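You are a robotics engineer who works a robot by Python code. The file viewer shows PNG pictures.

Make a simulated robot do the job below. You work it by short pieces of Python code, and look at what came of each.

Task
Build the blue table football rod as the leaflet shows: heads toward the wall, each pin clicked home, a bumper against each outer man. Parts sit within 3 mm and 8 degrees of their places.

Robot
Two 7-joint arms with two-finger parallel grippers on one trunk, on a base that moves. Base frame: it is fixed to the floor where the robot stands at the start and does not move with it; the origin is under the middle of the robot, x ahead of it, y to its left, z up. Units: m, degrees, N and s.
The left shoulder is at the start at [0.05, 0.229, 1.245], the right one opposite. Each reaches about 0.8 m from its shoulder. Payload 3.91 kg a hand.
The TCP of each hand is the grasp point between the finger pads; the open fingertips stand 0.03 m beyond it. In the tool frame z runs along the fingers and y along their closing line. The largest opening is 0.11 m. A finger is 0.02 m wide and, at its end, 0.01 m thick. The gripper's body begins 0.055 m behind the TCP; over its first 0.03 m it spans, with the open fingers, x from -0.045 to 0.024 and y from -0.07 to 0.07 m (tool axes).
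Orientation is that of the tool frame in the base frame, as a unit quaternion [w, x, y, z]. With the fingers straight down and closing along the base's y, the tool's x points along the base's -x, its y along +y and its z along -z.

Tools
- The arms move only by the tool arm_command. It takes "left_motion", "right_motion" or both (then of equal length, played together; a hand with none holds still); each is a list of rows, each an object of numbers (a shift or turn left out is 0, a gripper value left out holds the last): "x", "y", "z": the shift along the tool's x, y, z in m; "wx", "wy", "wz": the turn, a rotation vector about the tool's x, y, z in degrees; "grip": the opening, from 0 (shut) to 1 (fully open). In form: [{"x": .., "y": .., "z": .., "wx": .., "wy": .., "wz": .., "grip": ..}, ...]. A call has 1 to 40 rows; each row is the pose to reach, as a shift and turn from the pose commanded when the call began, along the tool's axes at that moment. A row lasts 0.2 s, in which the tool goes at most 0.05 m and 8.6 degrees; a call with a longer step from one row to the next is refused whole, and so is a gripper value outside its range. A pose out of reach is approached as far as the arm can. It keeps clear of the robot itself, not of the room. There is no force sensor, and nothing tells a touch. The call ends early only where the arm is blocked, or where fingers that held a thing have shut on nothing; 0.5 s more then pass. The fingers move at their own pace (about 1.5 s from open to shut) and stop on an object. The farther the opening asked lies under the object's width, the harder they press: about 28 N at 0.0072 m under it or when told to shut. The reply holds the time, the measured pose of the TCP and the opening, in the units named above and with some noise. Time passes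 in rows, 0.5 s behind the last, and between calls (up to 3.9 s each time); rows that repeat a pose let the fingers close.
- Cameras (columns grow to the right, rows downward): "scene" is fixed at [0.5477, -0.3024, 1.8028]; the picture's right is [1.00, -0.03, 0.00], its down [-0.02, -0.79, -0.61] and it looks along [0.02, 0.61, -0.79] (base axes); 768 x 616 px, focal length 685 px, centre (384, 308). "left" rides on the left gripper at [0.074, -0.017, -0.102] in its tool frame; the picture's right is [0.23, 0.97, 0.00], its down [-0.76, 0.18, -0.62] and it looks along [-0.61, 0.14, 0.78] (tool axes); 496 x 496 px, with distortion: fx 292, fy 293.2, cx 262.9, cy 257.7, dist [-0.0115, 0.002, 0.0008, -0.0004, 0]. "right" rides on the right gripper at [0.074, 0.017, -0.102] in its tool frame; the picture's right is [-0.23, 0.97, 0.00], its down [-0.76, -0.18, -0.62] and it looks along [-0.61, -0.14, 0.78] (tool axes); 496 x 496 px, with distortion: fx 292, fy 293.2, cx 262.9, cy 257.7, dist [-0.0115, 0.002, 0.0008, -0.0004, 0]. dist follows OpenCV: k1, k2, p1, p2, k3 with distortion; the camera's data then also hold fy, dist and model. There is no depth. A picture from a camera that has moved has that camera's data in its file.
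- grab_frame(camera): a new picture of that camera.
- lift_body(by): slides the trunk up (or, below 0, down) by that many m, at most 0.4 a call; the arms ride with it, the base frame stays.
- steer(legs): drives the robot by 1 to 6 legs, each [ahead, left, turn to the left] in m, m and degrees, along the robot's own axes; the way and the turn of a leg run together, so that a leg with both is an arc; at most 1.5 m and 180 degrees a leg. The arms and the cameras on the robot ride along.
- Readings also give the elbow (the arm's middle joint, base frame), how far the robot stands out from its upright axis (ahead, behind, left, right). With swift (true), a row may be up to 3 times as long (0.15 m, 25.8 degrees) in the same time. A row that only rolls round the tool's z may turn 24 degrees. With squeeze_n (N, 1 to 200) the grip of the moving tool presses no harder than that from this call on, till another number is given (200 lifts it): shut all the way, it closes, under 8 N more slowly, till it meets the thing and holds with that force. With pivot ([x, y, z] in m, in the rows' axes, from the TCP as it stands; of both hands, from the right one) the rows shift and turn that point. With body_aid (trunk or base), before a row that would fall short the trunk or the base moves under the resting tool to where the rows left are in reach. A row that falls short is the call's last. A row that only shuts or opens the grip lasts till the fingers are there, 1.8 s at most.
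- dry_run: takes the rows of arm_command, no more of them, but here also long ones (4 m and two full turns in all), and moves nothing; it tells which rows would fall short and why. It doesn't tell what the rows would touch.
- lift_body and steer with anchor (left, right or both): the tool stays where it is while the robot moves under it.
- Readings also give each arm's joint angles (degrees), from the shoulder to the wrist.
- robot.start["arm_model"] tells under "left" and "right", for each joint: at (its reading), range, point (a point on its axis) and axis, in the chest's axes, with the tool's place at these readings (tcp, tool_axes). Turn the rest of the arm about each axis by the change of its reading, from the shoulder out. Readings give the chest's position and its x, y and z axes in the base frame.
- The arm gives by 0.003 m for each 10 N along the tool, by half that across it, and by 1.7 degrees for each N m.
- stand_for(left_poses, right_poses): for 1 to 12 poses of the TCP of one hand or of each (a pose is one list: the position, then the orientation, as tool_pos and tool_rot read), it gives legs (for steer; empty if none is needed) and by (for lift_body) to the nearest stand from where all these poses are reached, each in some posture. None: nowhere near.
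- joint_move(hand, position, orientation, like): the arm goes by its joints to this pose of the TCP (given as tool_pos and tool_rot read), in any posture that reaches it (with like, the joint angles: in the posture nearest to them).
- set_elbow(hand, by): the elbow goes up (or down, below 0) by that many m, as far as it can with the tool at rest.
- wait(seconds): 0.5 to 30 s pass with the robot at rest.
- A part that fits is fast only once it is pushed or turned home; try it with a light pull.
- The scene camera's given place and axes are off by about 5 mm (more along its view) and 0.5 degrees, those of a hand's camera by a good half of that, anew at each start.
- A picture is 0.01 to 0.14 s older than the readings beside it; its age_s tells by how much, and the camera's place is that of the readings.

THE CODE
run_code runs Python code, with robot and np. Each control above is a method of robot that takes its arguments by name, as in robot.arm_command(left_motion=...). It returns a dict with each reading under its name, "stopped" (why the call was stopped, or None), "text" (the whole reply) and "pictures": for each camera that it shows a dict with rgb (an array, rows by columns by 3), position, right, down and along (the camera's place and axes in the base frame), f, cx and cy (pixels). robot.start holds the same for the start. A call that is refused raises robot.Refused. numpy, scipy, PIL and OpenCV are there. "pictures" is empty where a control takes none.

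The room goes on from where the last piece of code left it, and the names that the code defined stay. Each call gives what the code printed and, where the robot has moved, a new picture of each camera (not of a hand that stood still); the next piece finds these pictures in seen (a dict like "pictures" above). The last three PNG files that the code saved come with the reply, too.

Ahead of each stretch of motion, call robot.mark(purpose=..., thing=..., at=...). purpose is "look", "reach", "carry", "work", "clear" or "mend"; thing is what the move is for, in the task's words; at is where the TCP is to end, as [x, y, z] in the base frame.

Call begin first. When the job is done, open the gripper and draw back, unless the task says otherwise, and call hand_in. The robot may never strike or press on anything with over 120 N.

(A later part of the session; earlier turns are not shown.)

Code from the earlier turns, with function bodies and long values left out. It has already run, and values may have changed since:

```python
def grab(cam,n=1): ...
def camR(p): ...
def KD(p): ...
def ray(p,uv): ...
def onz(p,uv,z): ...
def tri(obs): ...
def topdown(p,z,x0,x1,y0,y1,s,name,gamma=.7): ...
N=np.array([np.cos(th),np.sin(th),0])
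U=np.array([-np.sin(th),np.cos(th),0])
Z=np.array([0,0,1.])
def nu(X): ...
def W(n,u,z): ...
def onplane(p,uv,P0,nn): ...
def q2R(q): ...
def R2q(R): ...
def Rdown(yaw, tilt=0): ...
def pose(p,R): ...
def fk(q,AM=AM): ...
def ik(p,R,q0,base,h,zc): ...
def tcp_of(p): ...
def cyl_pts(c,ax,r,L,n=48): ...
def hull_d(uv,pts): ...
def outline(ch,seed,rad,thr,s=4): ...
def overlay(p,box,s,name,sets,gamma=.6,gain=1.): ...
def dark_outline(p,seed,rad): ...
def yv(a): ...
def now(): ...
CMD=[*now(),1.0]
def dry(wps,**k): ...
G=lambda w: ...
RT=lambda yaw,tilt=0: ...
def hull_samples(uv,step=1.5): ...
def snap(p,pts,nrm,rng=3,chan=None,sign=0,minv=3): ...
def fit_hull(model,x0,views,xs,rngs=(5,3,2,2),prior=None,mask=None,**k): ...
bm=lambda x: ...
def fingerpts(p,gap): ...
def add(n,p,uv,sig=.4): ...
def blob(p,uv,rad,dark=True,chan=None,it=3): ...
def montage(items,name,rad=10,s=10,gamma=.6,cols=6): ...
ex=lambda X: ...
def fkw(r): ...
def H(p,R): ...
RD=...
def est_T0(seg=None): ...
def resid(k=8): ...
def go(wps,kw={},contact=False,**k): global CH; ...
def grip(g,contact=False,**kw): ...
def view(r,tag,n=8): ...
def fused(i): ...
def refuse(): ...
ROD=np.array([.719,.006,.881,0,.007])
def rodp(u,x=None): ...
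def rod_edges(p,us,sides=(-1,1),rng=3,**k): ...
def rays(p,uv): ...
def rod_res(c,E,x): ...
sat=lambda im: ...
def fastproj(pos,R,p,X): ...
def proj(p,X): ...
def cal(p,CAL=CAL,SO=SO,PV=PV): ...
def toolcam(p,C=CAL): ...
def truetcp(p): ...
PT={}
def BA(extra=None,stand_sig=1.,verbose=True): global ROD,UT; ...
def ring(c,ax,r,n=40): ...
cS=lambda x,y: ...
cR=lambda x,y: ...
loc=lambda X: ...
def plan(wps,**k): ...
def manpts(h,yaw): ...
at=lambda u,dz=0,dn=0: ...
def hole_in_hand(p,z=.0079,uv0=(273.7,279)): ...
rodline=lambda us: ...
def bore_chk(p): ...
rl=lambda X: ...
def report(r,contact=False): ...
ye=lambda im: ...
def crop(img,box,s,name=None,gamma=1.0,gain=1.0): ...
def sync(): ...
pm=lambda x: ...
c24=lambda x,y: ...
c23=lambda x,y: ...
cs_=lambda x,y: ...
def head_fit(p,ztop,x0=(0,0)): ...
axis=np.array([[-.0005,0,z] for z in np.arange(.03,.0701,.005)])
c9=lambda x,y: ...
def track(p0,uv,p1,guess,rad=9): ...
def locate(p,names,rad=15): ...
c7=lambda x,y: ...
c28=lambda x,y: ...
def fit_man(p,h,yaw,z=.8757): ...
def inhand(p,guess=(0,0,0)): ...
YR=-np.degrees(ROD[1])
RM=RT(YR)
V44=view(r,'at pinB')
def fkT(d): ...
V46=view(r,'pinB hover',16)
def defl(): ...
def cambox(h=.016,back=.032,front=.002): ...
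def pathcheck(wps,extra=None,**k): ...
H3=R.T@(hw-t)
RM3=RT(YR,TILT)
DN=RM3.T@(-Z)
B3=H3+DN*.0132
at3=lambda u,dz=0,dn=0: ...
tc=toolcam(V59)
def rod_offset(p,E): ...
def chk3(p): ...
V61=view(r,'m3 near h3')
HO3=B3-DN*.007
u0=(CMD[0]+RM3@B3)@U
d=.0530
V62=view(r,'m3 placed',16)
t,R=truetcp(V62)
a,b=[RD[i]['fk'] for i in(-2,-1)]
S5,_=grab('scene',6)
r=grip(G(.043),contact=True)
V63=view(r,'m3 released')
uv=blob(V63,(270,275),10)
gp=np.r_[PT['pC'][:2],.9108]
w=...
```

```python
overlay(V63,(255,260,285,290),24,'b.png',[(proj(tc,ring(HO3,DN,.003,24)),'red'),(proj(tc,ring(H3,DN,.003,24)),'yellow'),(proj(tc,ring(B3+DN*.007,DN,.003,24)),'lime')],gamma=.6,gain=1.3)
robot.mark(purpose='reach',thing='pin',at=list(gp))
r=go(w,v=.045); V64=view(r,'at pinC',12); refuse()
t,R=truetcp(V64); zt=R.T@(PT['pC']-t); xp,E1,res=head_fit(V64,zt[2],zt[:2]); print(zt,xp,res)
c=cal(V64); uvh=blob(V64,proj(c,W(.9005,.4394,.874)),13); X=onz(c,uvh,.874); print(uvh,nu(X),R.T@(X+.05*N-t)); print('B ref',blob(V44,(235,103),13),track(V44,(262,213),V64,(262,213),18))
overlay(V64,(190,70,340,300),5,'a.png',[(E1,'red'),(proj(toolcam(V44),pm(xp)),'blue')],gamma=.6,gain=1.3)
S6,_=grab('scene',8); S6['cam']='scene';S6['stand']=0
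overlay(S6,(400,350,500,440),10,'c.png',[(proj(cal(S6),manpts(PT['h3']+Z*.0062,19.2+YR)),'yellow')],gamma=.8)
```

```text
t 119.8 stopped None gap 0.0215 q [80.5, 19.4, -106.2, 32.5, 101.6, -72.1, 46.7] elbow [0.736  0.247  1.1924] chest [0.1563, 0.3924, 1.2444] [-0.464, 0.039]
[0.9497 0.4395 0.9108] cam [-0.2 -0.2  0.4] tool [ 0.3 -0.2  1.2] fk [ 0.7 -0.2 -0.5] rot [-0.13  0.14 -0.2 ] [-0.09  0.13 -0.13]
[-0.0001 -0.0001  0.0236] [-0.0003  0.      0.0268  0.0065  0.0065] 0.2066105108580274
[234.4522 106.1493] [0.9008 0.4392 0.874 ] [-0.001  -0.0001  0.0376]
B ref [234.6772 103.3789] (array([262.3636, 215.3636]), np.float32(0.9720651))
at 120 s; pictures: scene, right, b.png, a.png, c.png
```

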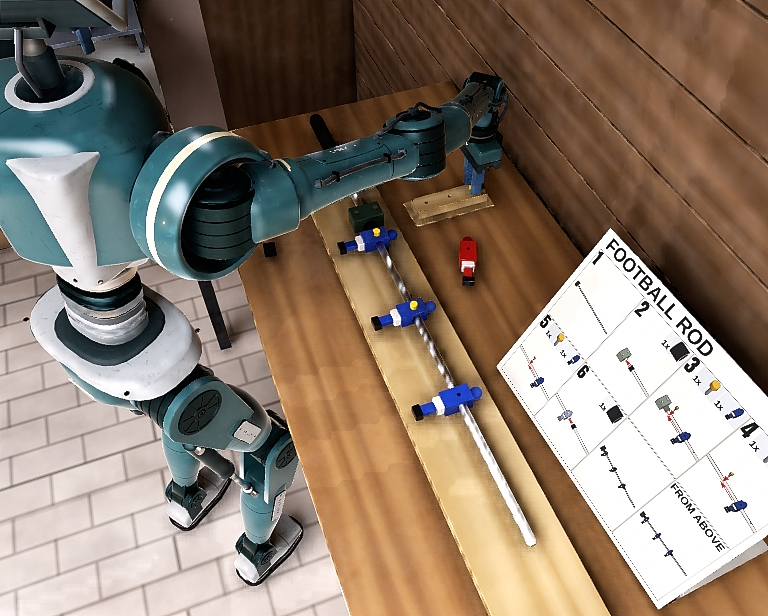

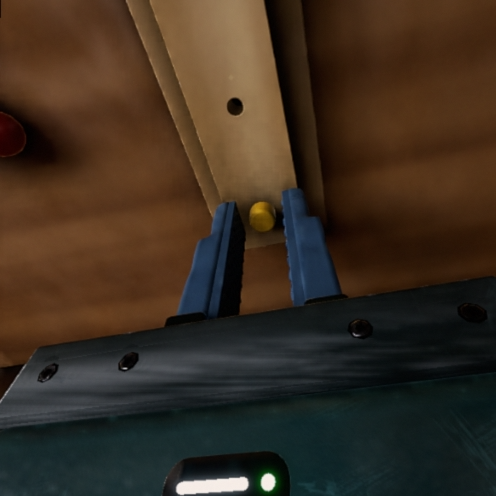

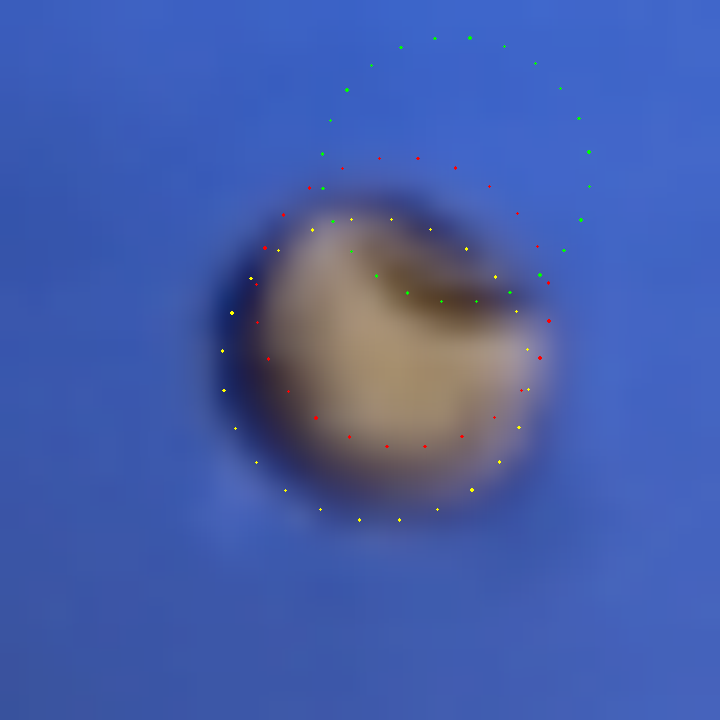

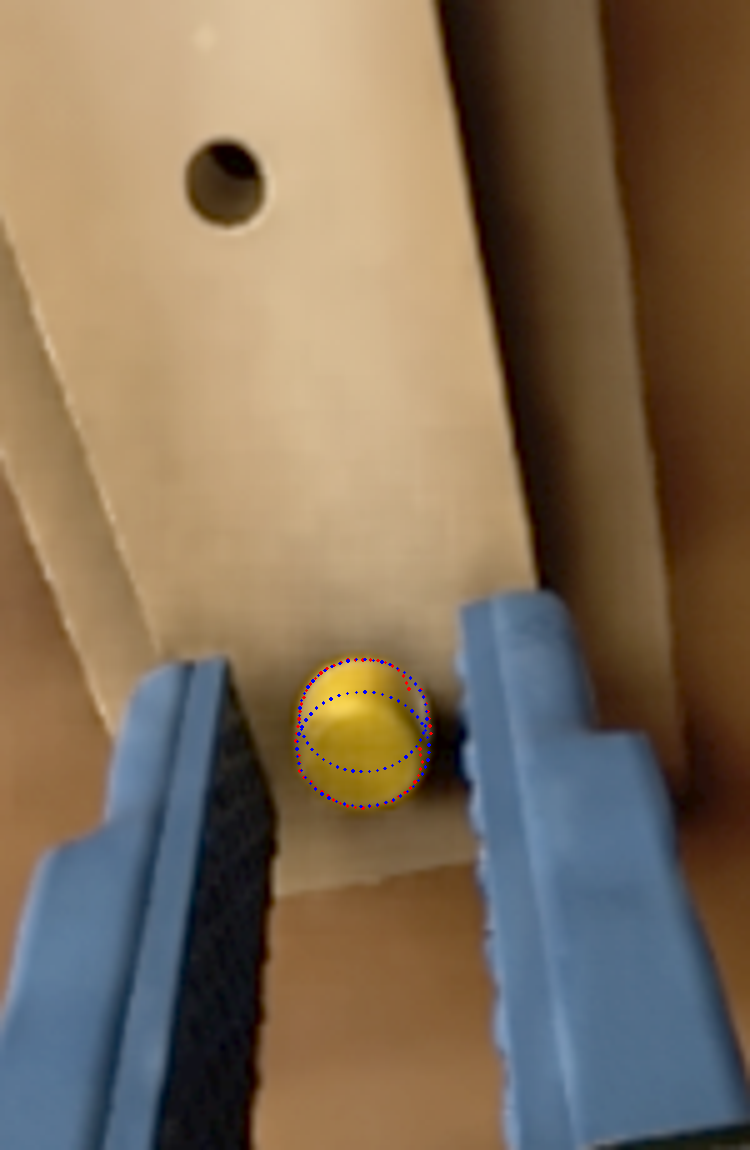

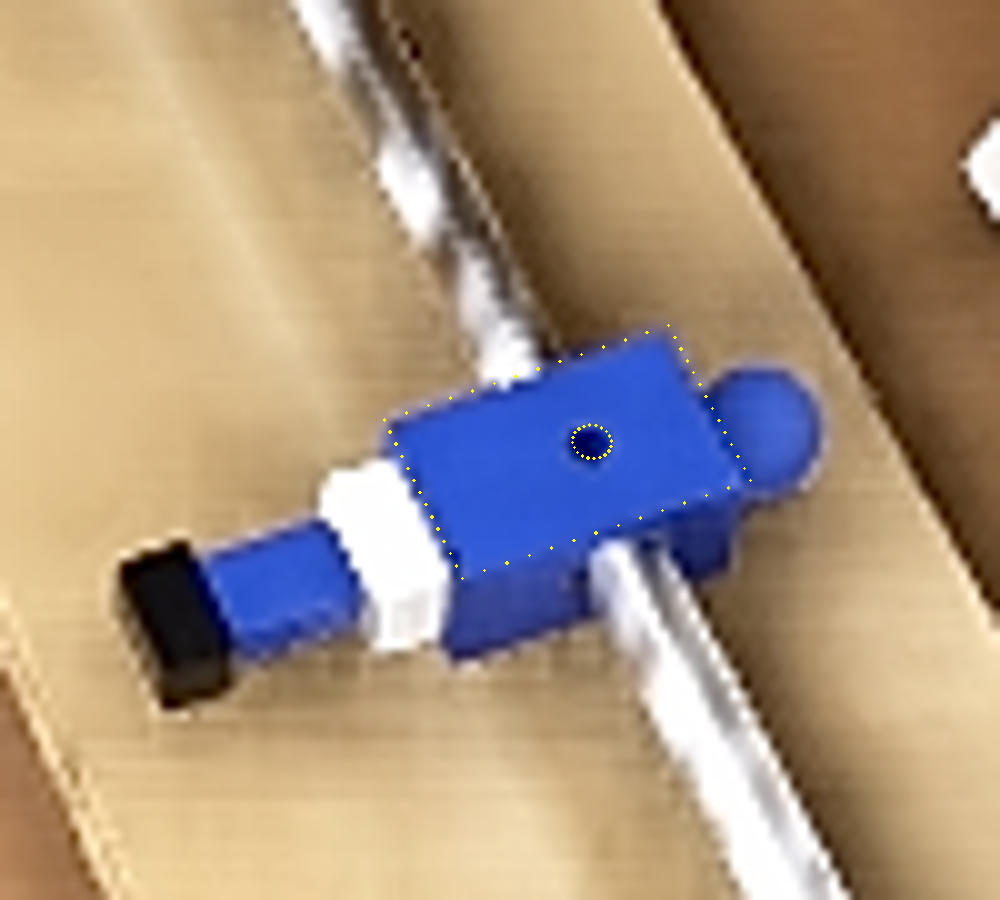

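```python
r=grip(0.0); V65=view(r,'pinC held'); refuse()
sync(); M3=np.r_[(PT['h3']+W(0,-.0003,0))[:2],.8946]
robot.mark(purpose='carry',thing='pin',at=list(M3+Z*.062))
w=[(CMD[0]+Z*.03,None,None,.015),(CMD[0]+W(-.02,-.025,.062),),(W(.79,.19,.985),),(M3+W(.004,.015,.078),),(M3+W(-.0014,0,.062),RM,None,.012)]
r=go(w,v=.045); V66=view(r,'pinC hover',16); refuse()
t,R=truetcp(V66); hz_=R.T@(M3-t); print('hole in tool',hz_,track(V46,(262,208),V66,(262,210),9))
overlay(V66,(235,160,290,240),13,'a.png',[(proj(tc,axis+[-.0008,0,0]),'red'),(proj(tc,ring([-.0013,0,hz_[2]],Z,.003,16)),'lime')],gamma=.7,gain=1.6)
```

```text
t 120.4 stopped None gap 0.0112 q [80.5, 19.5, -106.2, 32.5, 101.6, -72.1, 46.7] elbow [0.7353 0.2466 1.1893] chest [0.1563, 0.3924, 1.2444] [-0.464, 0.039]
[0.9497 0.4394 0.9109] cam [-0.1 -0.2  0.6] tool [ 0.4 -0.3  1.3] fk [ 1.2 -1.1 -0.5] rot [-0.13  0.12 -0.21] [-0.09  0.12 -0.12]
t 124.0 stopped None gap 0.0111 q [98.2, 122.8, -114.5, 123.3, 76.3, -78.0, 37.2] elbow [ 0.4704 -0.1519  1.214 ] chest [0.156, 0.3935, 1.2433] [-0.464, 0.039]
[0.7163 0.0056 0.9566] cam [-1.   0.7  0.4] tool [-1.  -0.3 -1.2] fk [ 0.1 -1.1 -0.6] rot [-0.21  0.12 -0.06] [-0.09  0.13 -0.13]
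hole in tool [-0.0025  0.0002  0.0616] (array([262.5455, 209.1818]), np.float32(0.9612945))
at 124 s; pictures: scene, right, a.png
```

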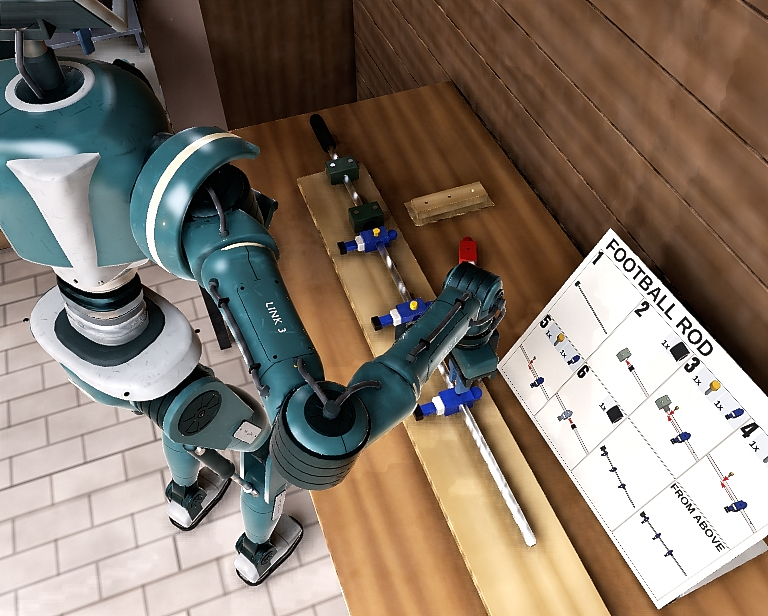

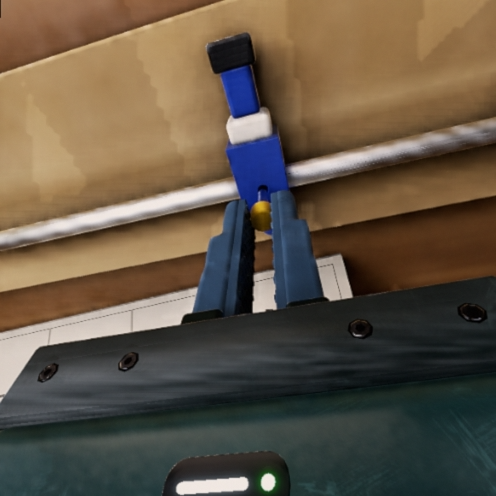

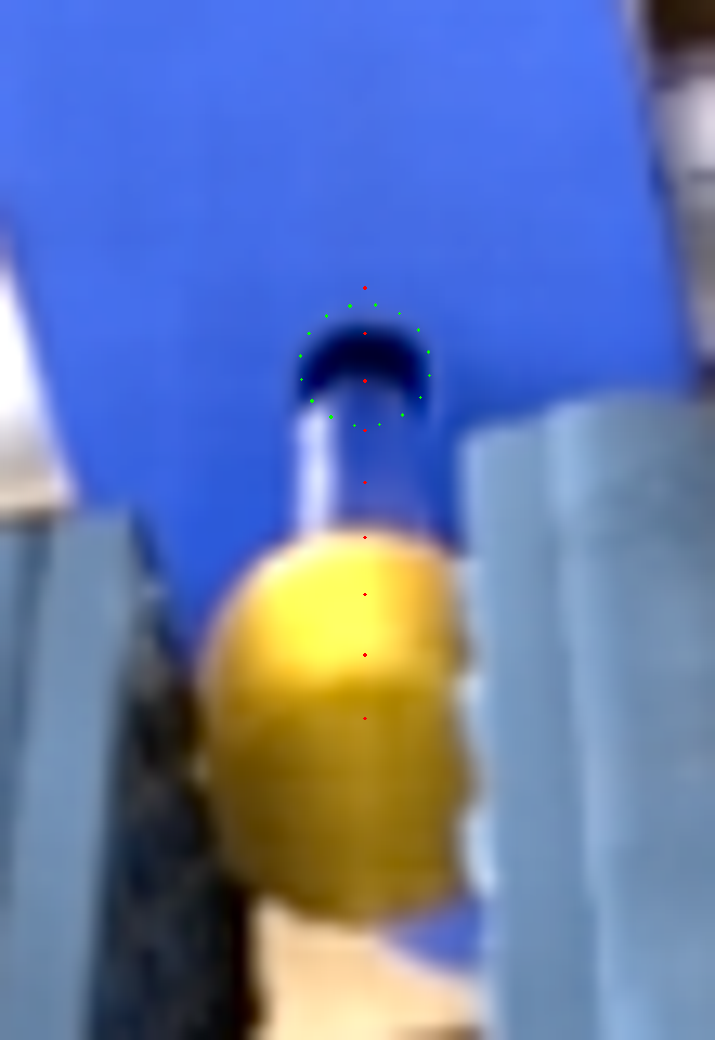

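```python
robot.mark(purpose='work',thing='pin',at=list(M3+Z*.033))
r=go([(CMD[0]+W(.0008,0,-.002),),(CMD[0]+W(.0008,0,-.008),)],v=.003,contact=True); V67=view(r,'pinC in1',10); refuse(); d1=defl(); s1=track(V66,(262,212),V67,(262,212),8); print('defl',d1,s1)
t,R=truetcp(V67); print('hole in tool',R.T@(M3-t)); crop(V67['rgb'],(200,110,330,260),6,'a.png',.7,1.5)
if d1<1.6 and abs(s1[0][1]-212)<1.2:
    r=go([(CMD[0]+W(0,.0003,-.001),),(CMD[0]+W(0,.0003,-.009),)],v=.003,contact=True); V68=view(r,'pinC in2',10); refuse(); print('defl',defl(),track(V66,(262,212),V68,(262,212),8))
    t,R=truetcp(V68); print('hole in tool',R.T@(M3-t)); crop(V68['rgb'],(200,110,330,260),6,'b.png',.7,1.5)
```

```text
t 125.0 stopped None gap 0.0111 q [97.9, 122.1, -116.0, 122.5, 75.6, -76.3, 37.4] elbow [ 0.4707 -0.152   1.2137] chest [0.1561, 0.3936, 1.2434] [-0.464, 0.039]
[0.7171 0.0056 0.9486] cam [-1.7 -0.4 -0.4] tool [-0.3  0.2 -2.2] fk [ 0.6 -1.5 -0.8] rot [-0.27  0.1  -0.21] [-0.09  0.13 -0.13]
defl -1.0016693724427261 (array([261.8182, 212.3636]), np.float32(0.99939543))
hole in tool [-0.0014  0.0005  0.053 ]
t 126.4 stopped None gap 0.0111 q [97.7, 121.3, -117.5, 121.8, 75.0, -74.6, 37.7] elbow [ 0.4731 -0.1495  1.2126] chest [0.1558, 0.3936, 1.2434] [-0.464, 0.039]
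[0.7171 0.0059 0.9396] cam [1.  0.2 1.8] tool [ 0.5 -0.9  1.4] fk [ 1.8 -1.   0.5] rot [-0.31 -0.11 -0.2 ] [-0.11  0.02 -0.13]
defl 1.2024638685829148 (array([261.8182, 212.5455]), np.float32(0.9892185))
hole in tool [0.0002 0.0001 0.0462]
at 126 s; pictures: scene, right, a.png, b.png
```

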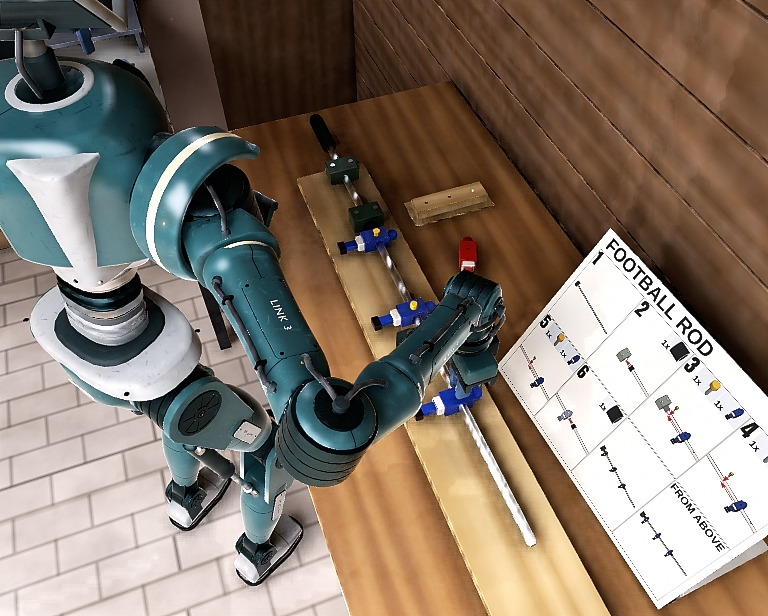

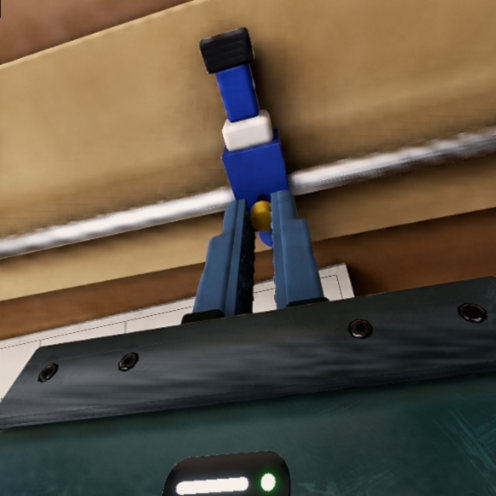

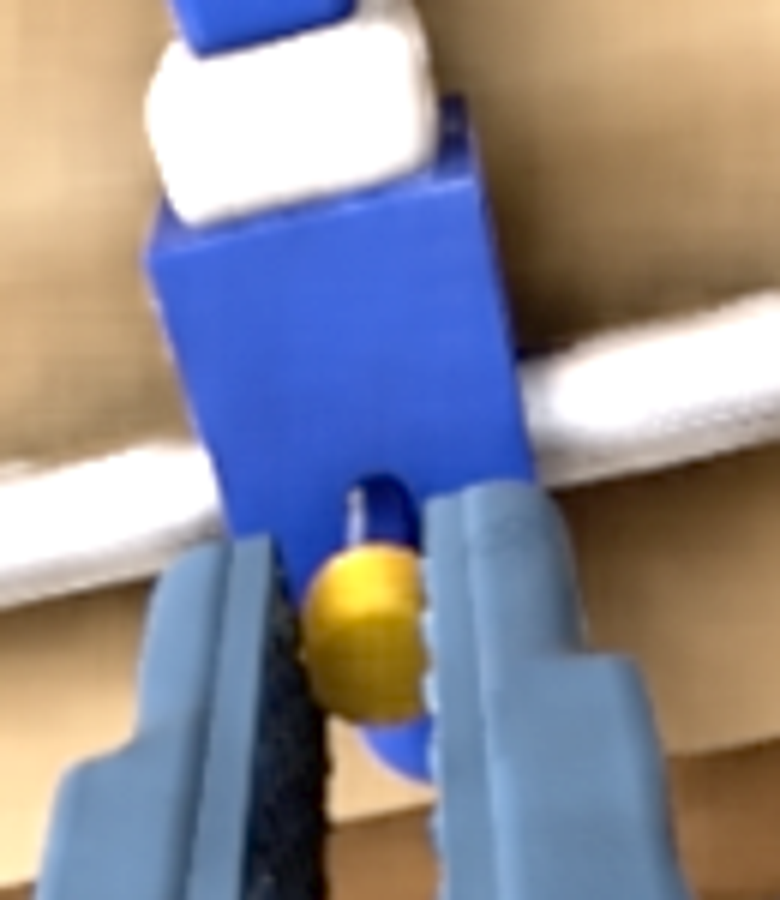

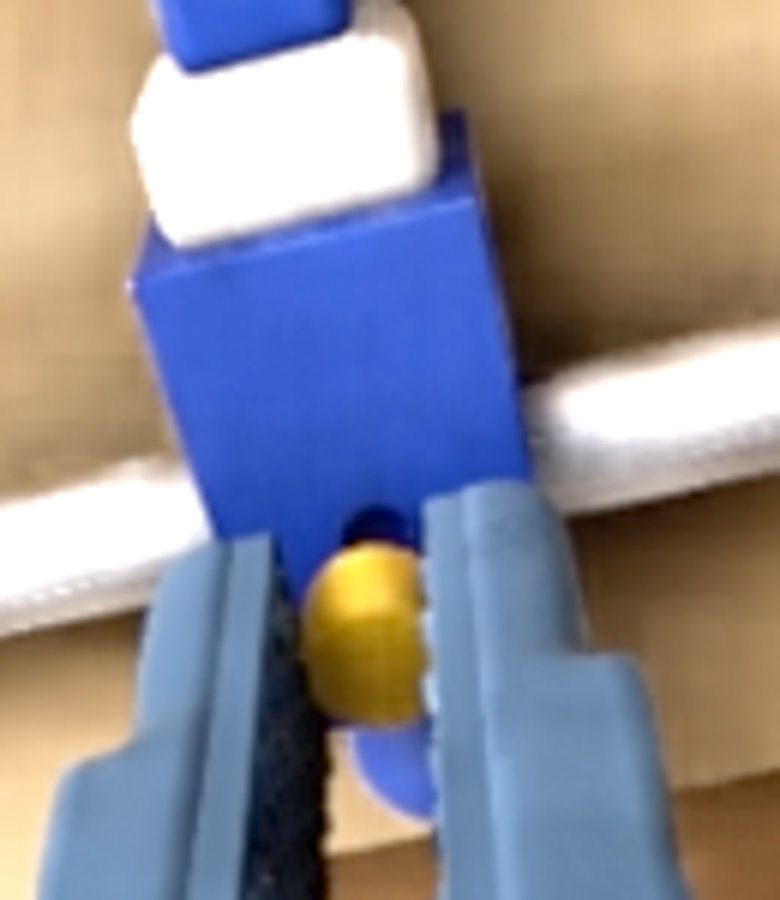

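```python
r=go([(CMD[0]+W(0,0,-.0175),)],v=.004,contact=True); V69=view(r,'pinC in3',12); refuse()
t,R=truetcp(V69); hz_=R.T@(M3-t); d=defl(); print('hole in tool',hz_,'defl',d)
crop(V69['rgb'],(200,110,330,260),6,'a.png',.7,1.5)
if hz_[2]<.035:
    r=go([(CMD[0]+W(0,0,(d+3.1)/1000),)],v=.004,contact=True); V70=view(r,'pinC pull',12); refuse()
    t,R=truetcp(V70); print('hole in tool',R.T@(M3-t),'defl',defl())
    for uv in [(252,33),(198,45),(222,135),(350,275),(262,212)]:
        q,sc=track(V69,uv,V70,uv,10); print(uv,q-uv,round(sc,2))
    crop(V70['rgb'],(200,110,330,260),6,'b.png',.7,1.5)
```

```text
t 127.9 stopped None gap 0.0111 q [97.3, 120.3, -120.2, 120.6, 73.8, -71.5, 38.2] elbow [ 0.4805 -0.149   1.2137] chest [0.1546, 0.3934, 1.2438] [-0.464, 0.039]
[0.7171 0.0059 0.9221] cam [-1.  -0.6  4.9] tool [0.7 0.3 4.1] fk [ 2.2 -1.6  3.6] rot [-0.15 -0.22 -0.24] [-0.17 -0.32 -0.13]
hole in tool [-0.0001  0.0001  0.0319] defl 4.401011559102885
t 128.7 stopped None gap 0.0111 q [97.0, 120.3, -119.7, 120.8, 74.2, -71.8, 38.2] elbow [ 0.4824 -0.1499  1.2152] chest [0.1573, 0.3934, 1.2424] [-0.464, 0.039]
[0.7171 0.0059 0.9296] cam [ 0.2  0.7 -2.8] tool [ 0.8  0.1 -3.4] fk [ 1.5 -1.  -2.1] rot [-0.08  0.07 -0.19] [ 0.14  0.09 -0.24]
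hole in tool [-0.0003 -0.0006  0.032 ] defl -2.983035816306656
(252, 33) [0.4545 0.3636] 0.96
(198, 45) [0.4545 0.0909] 1.0
(222, 135) [ 0.2727 -0.0909] 1.0
(350, 275) [0.2727 0.5455] 1.0
(262, 212) [-0.0909  0.0909] 1.0
at 129 s; pictures: scene, right, a.png, b.png
```

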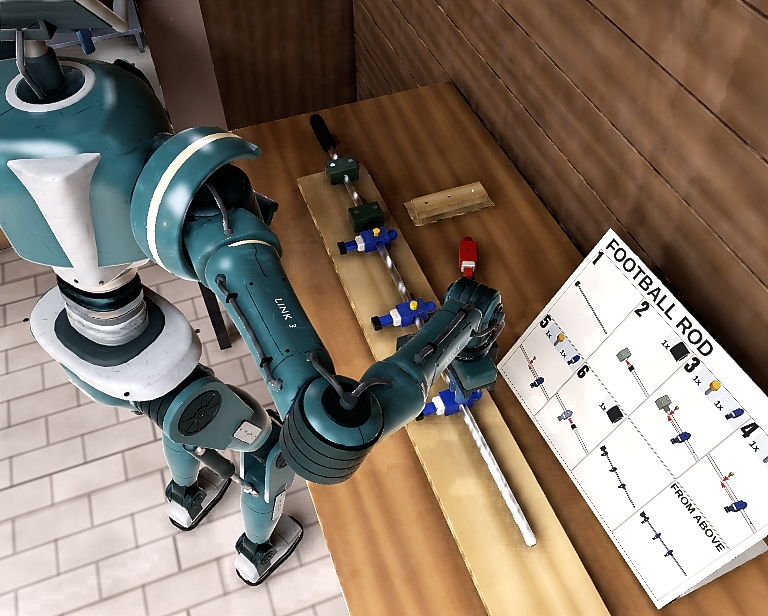

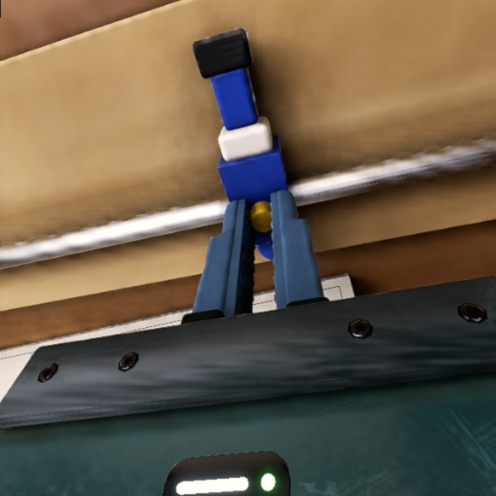

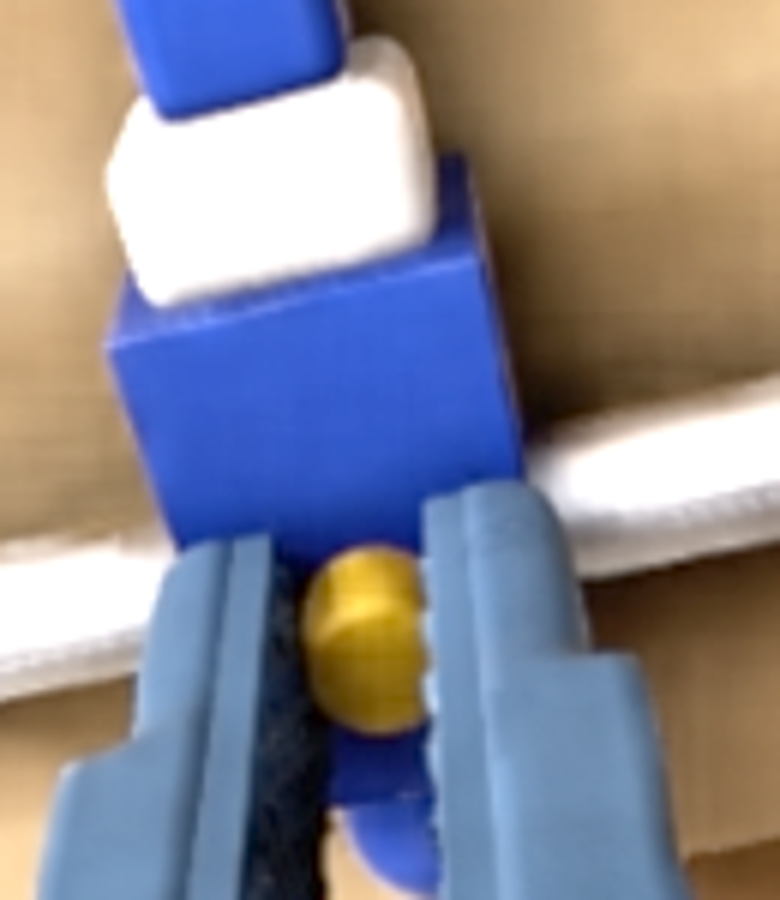

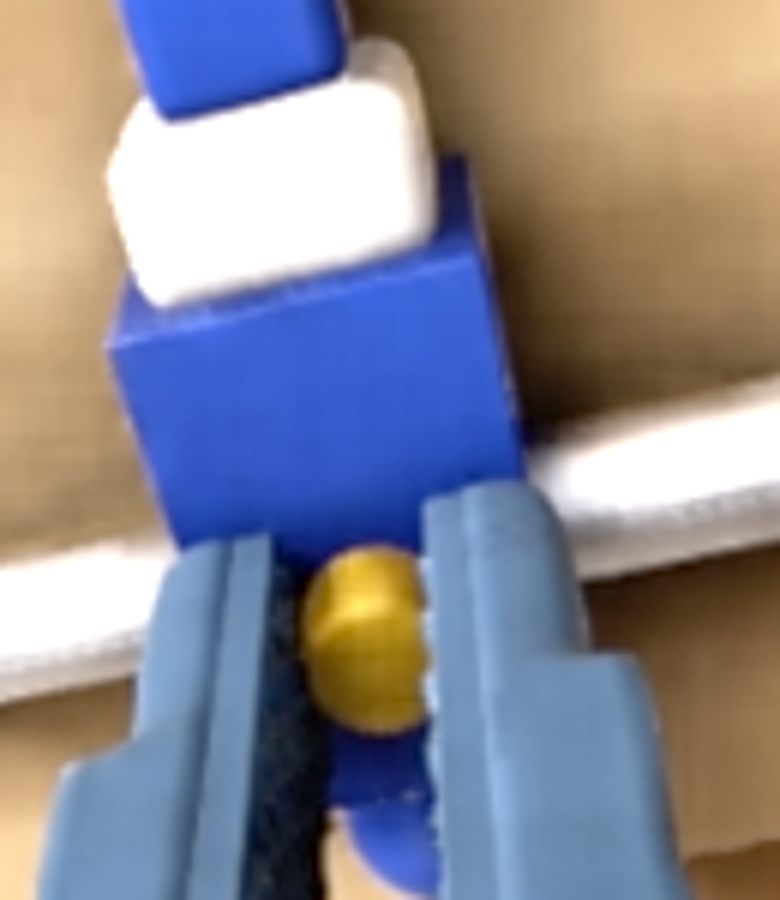

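```python
robot.mark(purpose='clear',thing='pin',at=list(CMD[0]+Z*.022))
r=grip(G(.026),contact=True); V71=view(r,'pinC released'); refuse()
crop(V71['rgb'],(180,110,360,290),5,'a.png',.6,1.3)
sync(); print(nu(PT['b2'])); Rb2=Rdown(11.5); gb=np.r_[PT['b2'][:2],.8825]
w=[(CMD[0]+Z*.02,None,G(.03),.025),(W(.71,.2,.968),None,G(.04)),(W(.63,.37,.96),RT(-4),G(.05)),(gb+Z*.045,Rb2,G(.05),.035)]
pathcheck(w+[(gb,)],v=.045); dry(w+[(gb,)],v=.045)
```

```text
t 129.4 stopped None gap 0.0261 q [96.9, 120.5, -119.2, 121.0, 74.5, -72.1, 37.8] elbow [ 0.4793 -0.1542  1.2149] chest [0.1569, 0.3934, 1.2428] [-0.464, 0.039]
[0.7171 0.0059 0.9296] cam [ 0.4 -0.3  0.4] tool [1.  0.3 0.5] fk [ 1.2 -0.8  0.1] rot [ 0.03 -0.02  0.16] [ 0.12 -0.02  0.23]
[0.5298 0.4412 0.8613]
[[ 104  163  911   97  121 -117  122   75  -74   38]
 [ 112  168  923   98  118 -116  126   75  -77   44]
 [ 115  172  927   99  112 -118  130   75  -77   55]
 [ 122  184  931   99  103 -119  132   75  -77   65]
 [ 144  203  935  100   94 -120  133   76  -76   75]
 [ 177  220  937   99   84 -119  134   76  -75   86]
 [ 217  225  935   97   74 -119  134   76  -73   97]
 [ 258  215  934   95   64 -117  134   76  -73  108]
 [ 300  196  932   93   53 -114  132   76  -73  117]
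 [ 340  190  928   91   44 -113  130   76  -73  125]
 [ 371  194  920   89   37 -112  129   75  -73  132]
 [ 401  207  911   86   30 -111  127   73  -74  139]
 [ 430  225  901   84   24 -111  125   72  -75  145]
 [ 439  235  875   80   20 -112  121   68  -74  148]
 [ 434  233  852   78   19 -114  119   65  -72  148]]
15 every row is in reach
at 129 s; pictures: scene, right, a.png
```

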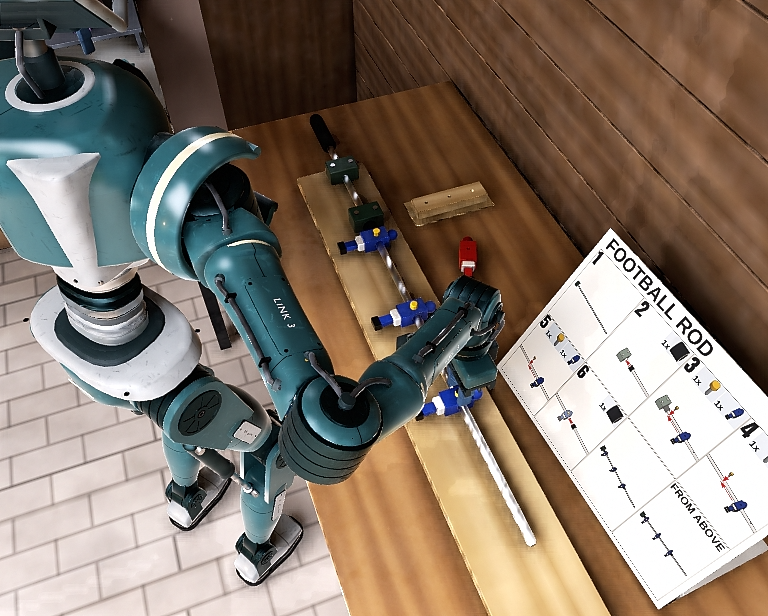

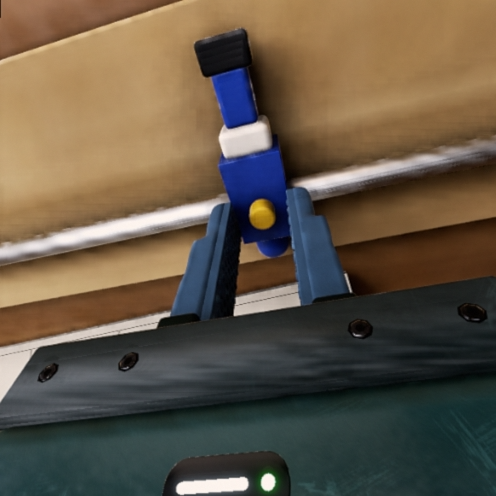

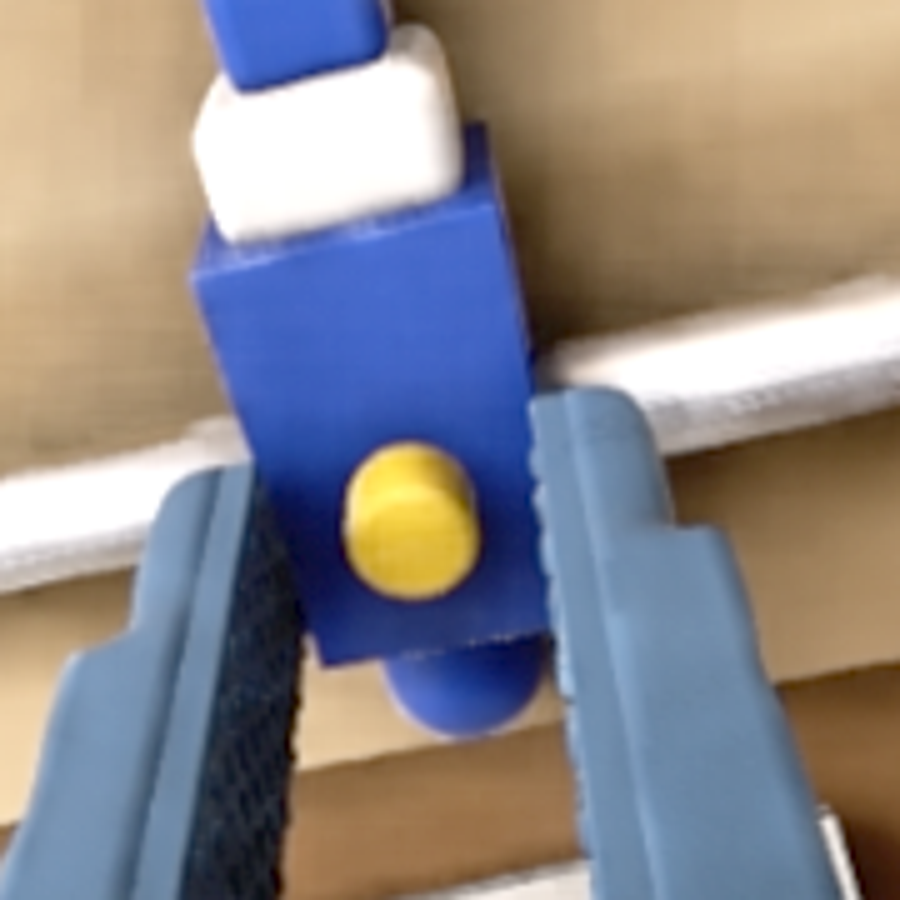

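```python
robot.mark(purpose='reach',thing='bumper',at=list(gb))
r=go(w,v=.045); V72=view(r,'over b2'); refuse()
x2,E1,res=fit_hull(bm,np.r_[PT['b2'],11.5,.0132,.0218],[cal(V72)],[.001,.001,.001,3,.001,.001],prior=lambda y:[(y[2]-.8614)*1e4]); print(nu(x2[:3]),x2[3:],res)
overlay(V72,(200,110,330,240),8,'a.png',[(E1[0],'red'),(proj(cal(V72),bm(x2)),'lime')],gamma=.5)
```

```text
t 132.5 stopped None gap 0.0508 q [85.6, 18.8, -112.8, 123.8, 72.2, -72.8, 149.9] elbow [0.7388 0.252  1.2086] chest [0.1561, 0.3933, 1.2406] [-0.464, 0.039]
[0.5295 0.442  0.9273] cam [-2.7  1.  -2.4] tool [-1.1  0.6 -0.8] fk [-1.8 -1.  -0.2] rot [-0.1  -0.28  0.  ] [ 0.01 -0.45 -0.19]
[0.5295 0.4407 0.8614] [11.432   0.0133  0.0213] 0.10680438855817442
at 133 s; pictures: scene, right, a.png
```

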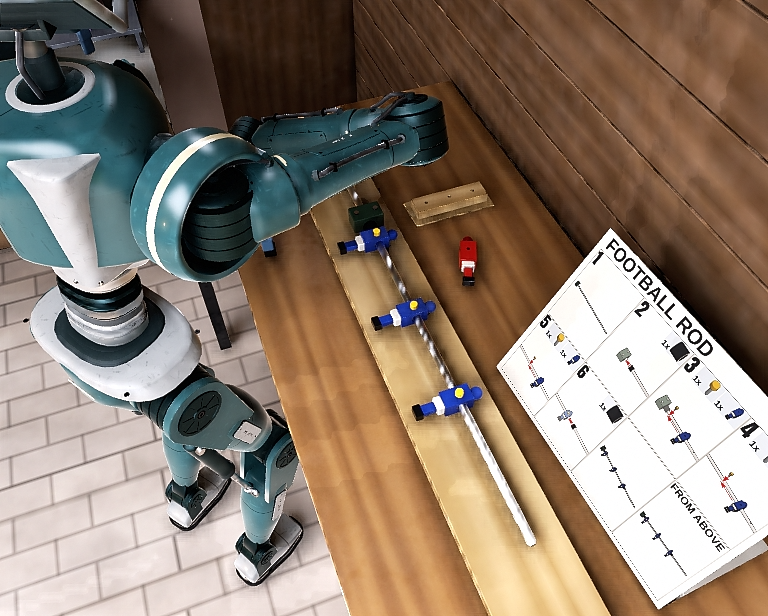

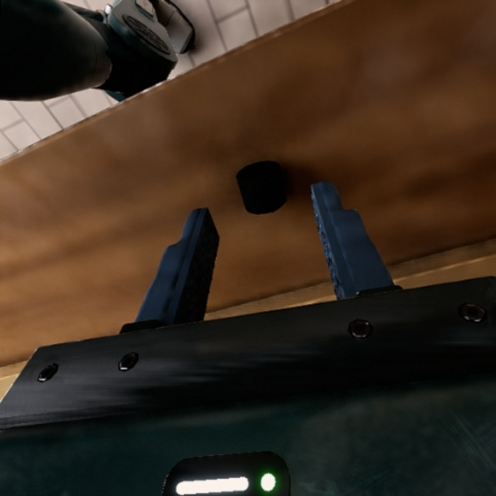

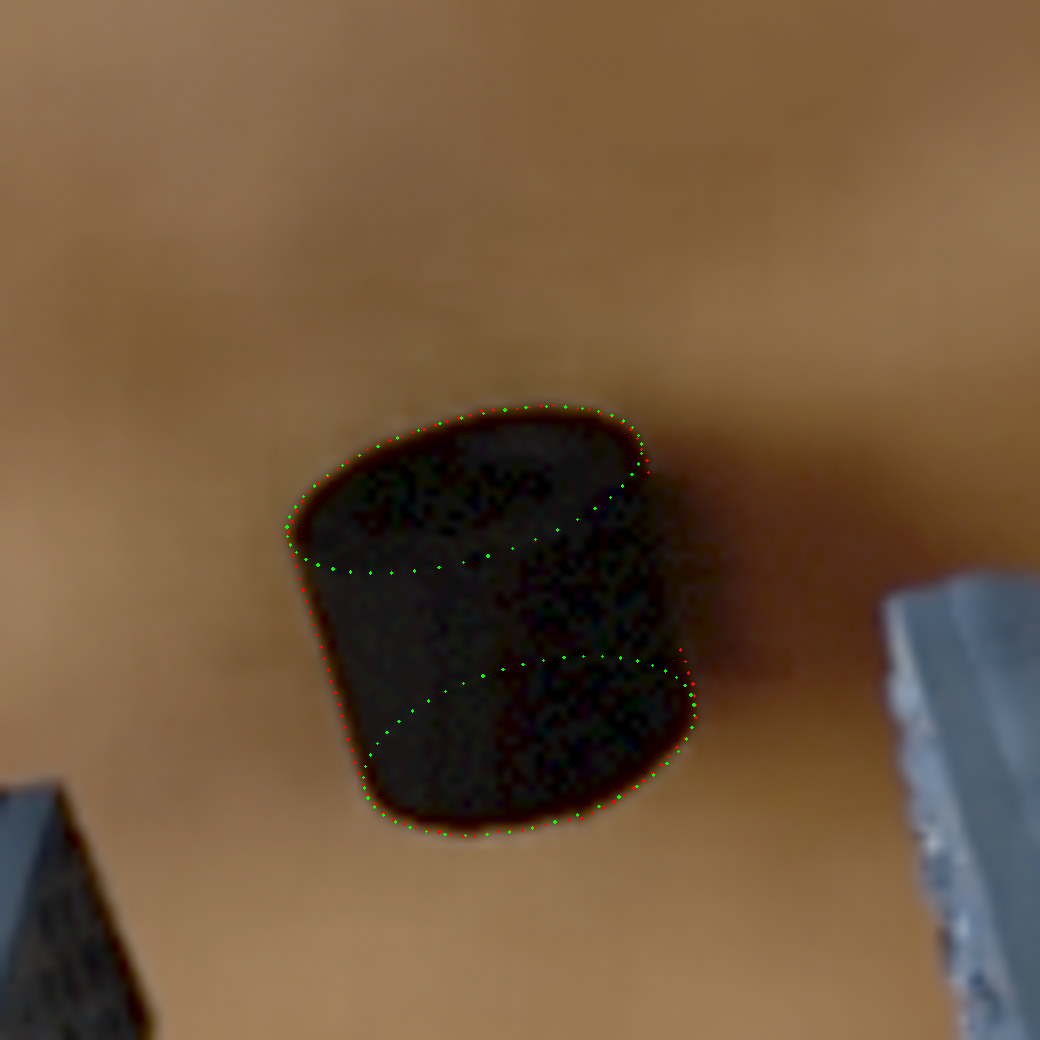

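```python
sync(); gb=np.r_[x2[:2],.8828]-Rb2[:,0]*.004
r=go([(gb+Z*.022,Rb2,G(.044)),(gb,None,G(.04))],v=.02); V73=view(r,'at b2',12); refuse()
x3,E1,res=fit_hull(bm,x2,[cal(V73)],[.001,.001,.001,3,.001,.001],prior=lambda y:[(y[2]-.8614)*1e4,(y[4]-.0132)*5e3,(y[5]-.0215)*5e3,(y[3]-11.5)]); t,R=truetcp(V73); BB=R.T@(x3[:3]-t); print(nu(x3[:3]),x3[3:],res,'in tool',BB)
overlay(V73,(200,150,330,280),7,'a.png',[(E1[0],'red'),(proj(cal(V73),bm(x3)),'lime')],gamma=.5)
if abs(BB[1])<.003:
    r=grip(G(.017)); V74=view(r,'b2 held'); refuse()
    sync(); BB[1]=0; RBm=RT(-90+YR); atb=lambda u,dz=0,dn=0:rodp(u)-RBm@BB+Z*dz+N*dn
    w=[(CMD[0]+W(.004,-.003,.05),None,None,.03),(W(.64,.36,.965),RT(-14)),(W(.71,.17,.968),RT(-35)),(atb(-.27,.035),RBm),(atb(-.265,.004),None,None,.02)]
    pathcheck(w+[(atb(-.255),),(atb(-.02),)],v=.045); dry(w+[(atb(-.255),),(atb(-.02),)],v=.06)
```

```text
t 133.9 stopped None gap 0.0413 q [80.8, 18.2, -117.3, 119.1, 66.1, -69.1, 148.9] elbow [0.7347 0.2543 1.1875] chest [0.155, 0.3936, 1.2432] [-0.464, 0.039]
[0.5332 0.4409 0.8826] cam [-1.7  0.7 -2.2] tool [-1.  -0.3 -1.6] fk [-0.8 -1.1 -1.8] rot [ 0.01 -0.27 -0.1 ] [ 0.01 -0.45 -0.07]
[0.5293 0.4407 0.8614] [11.1379  0.0132  0.0213] 0.11514502686314643 in tool [0.0029 0.     0.0194]
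t 134.6 stopped None gap 0.0257 q [80.8, 18.2, -117.3, 119.1, 66.1, -69.1, 148.9] elbow [0.7347 0.2543 1.1875] chest [0.1551, 0.3936, 1.2432] [-0.464, 0.039]
[0.5332 0.441  0.8825] cam [-1.5  0.6 -2. ] tool [-1.  -0.3 -1.5] fk [-0.7 -1.1 -1.6] rot [ 0.02 -0.26 -0.11] [ 0.01 -0.44 -0.07]
[[ 433  241  867   83   19 -116  121   68  -70  148]
 [ 434  238  894   86   21 -114  124   72  -72  147]
 [ 412  220  911   89   28 -113  127   74  -72  145]
 [ 374  201  921   91   36 -114  129   76  -71  140]
 [ 338  195  931   94   45 -115  130   78  -71  133]
 [ 299  201  935   96   54 -117  132   77  -72  130]
 [ 258  218  936   97   64 -118  135   76  -72  127]
 [ 220  228  937   98   75 -120  136   76  -73  122]
 [ 185  224  937   99   85 -120  135   75  -75  116]
 [ 156  206  937   99   95 -119  134   76  -76  110]
 [ 132  188  935   98  104 -117  133   75  -77  105]
 [ 109  178  932   97  112 -116  131   75  -77  100]
 [  94  175  929   96  119 -114  127   76  -77   96]
 [  92  175  926   96  124 -113  123   77  -77   92]
 [  92  176  922   96  128 -112  117   79  -76   88]
 [  91  176  919   96  130 -111  111   80  -76   84]
 [  91  176  916   96  131 -111  103   82  -75   81]
 [  92  176  913   97  131 -111   95   84  -75   78]
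 [  92  176  910   99  130 -111   85   86  -75   74]
 [  91  175  905  101  128 -112   75   87  -75   72]
 [  85  168  891  103  126 -115   70   88  -74   70]
 [  78  160  875  104  127 -118   73   87  -71   73]
 [  74  156  871  103  128 -119   82   84  -70   81]
 [  72  153  871  102  129 -120   92   81  -70   90]
 [  69  151  871  102  129 -121  100   78  -70   99]
 [  66  148  871  102  128 -123  107   76  -70  108]
 [  63  146  871  103  125 -125  113   73  -71  117]
 [  62  144  871  104  124 -127  115   72  -71  121]]
22 every row is in reach
at 135 s; pictures: scene, right, a.png
```

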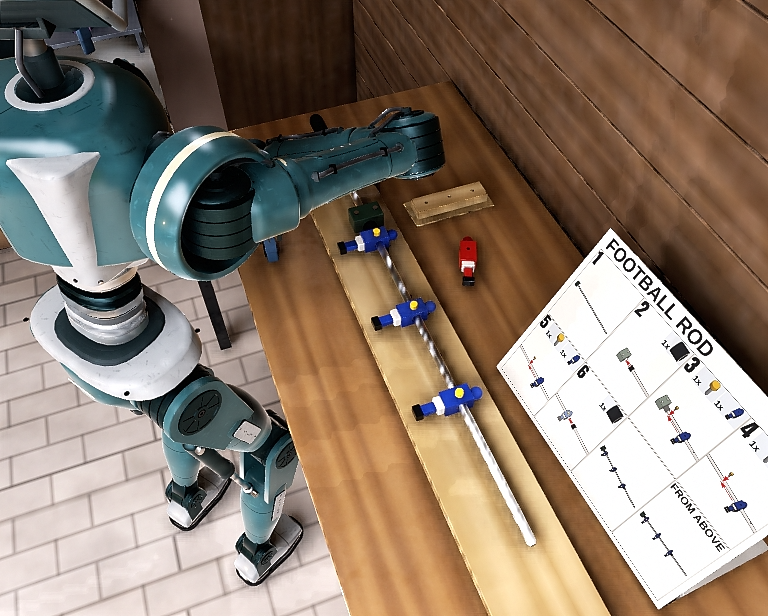

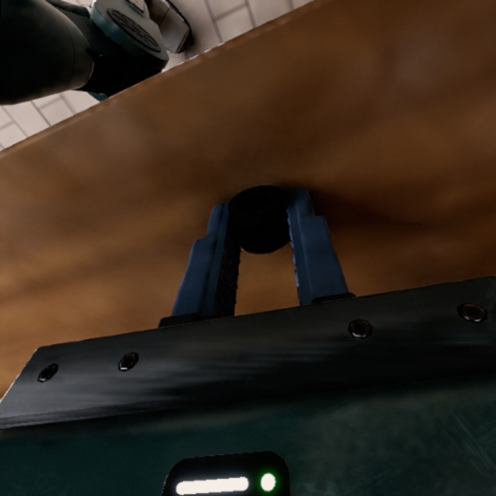

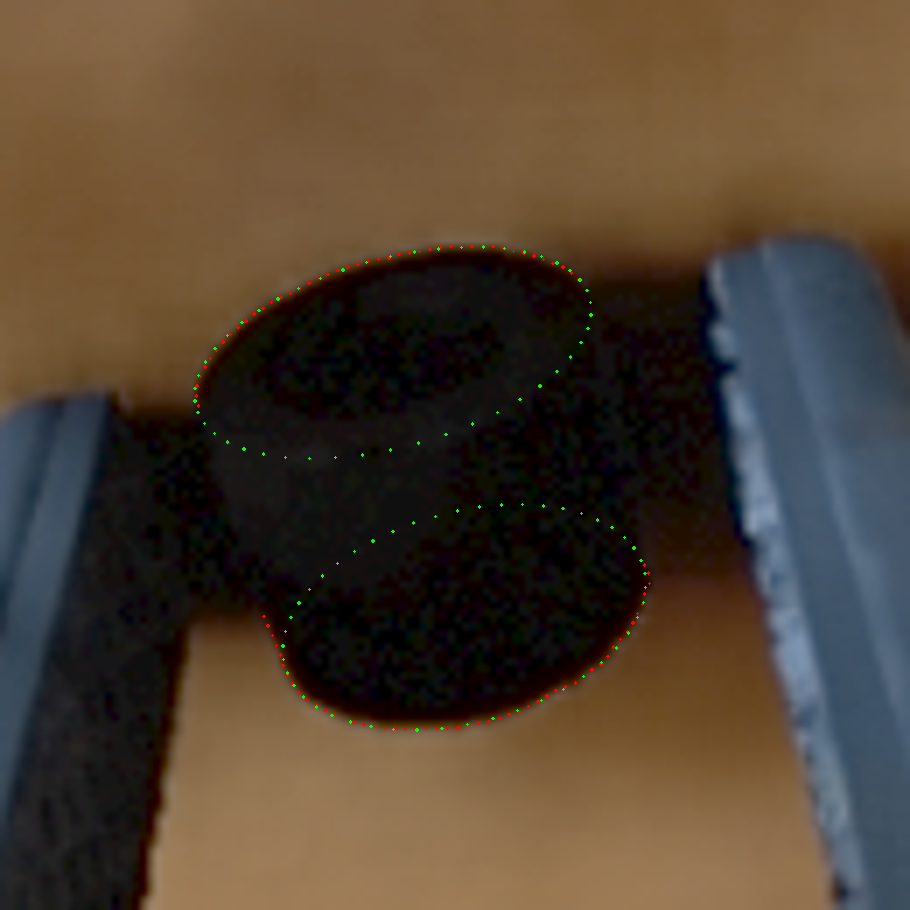

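```python
robot.mark(purpose='carry',thing='bumper',at=list(atb(-.26)))
w[-1]=(atb(-.263,.002),None,None,.02)
r=go(w,v=.045); V75=view(r,'b2 behind tip'); refuse()
def chkb(p):
    t,R=truetcp(p); b=t+R@BB; u=b@U; E=rod_edges(p,np.linspace(max(u+.025,-.23),u+.072,12),rng=5); dn=rod_offset(p,E)
    print('bore - rod',nu(b-rodp(u))*1000,'seen dn',dn,'u',u,np.round(rod_res(cal(p),E,ROD+[dn/1000,0,0,0,0]),1)); return E
E=chkb(V75)
overlay(V75,(160,40,360,280),4.5,'a.png',[([e[0] for e in E],'red'),(proj(tc,cyl_pts(BB,np.array([1.,0,0]),.0132,.0215)),'lime')],gamma=.5)
```

```text
t 139.4 stopped None gap 0.0257 q [107.5, 126.6, -119.0, 69.8, 85.0, -72.6, 70.6] elbow [ 0.4553 -0.1485  1.1848] chest [0.1557, 0.3938, 1.2448] [-0.464, 0.039]
[ 0.7153 -0.2654  0.9034] cam [0.4 0.7 1.1] tool [ 0.7 -0.   0.8] fk [ 2.  -0.3 -1.5] rot [-0.14 -0.02  0.04] [-0.15  0.03 -0.02]
bore - rod [0.7917 0.     2.6711] seen dn 1.2261145774417972 u -0.2626160463368446 [ 0.2  0.1  0.3  0.1  0.3  0.2  0.2  0.3  0.2  0.3  0.2  0.3 -0.1 -0.2 -0.1 -0.3 -0.2 -1.5 -0.2 -0.2 -0.1 -0.1 -1. ]
at 139 s; pictures: scene, right, a.png
```

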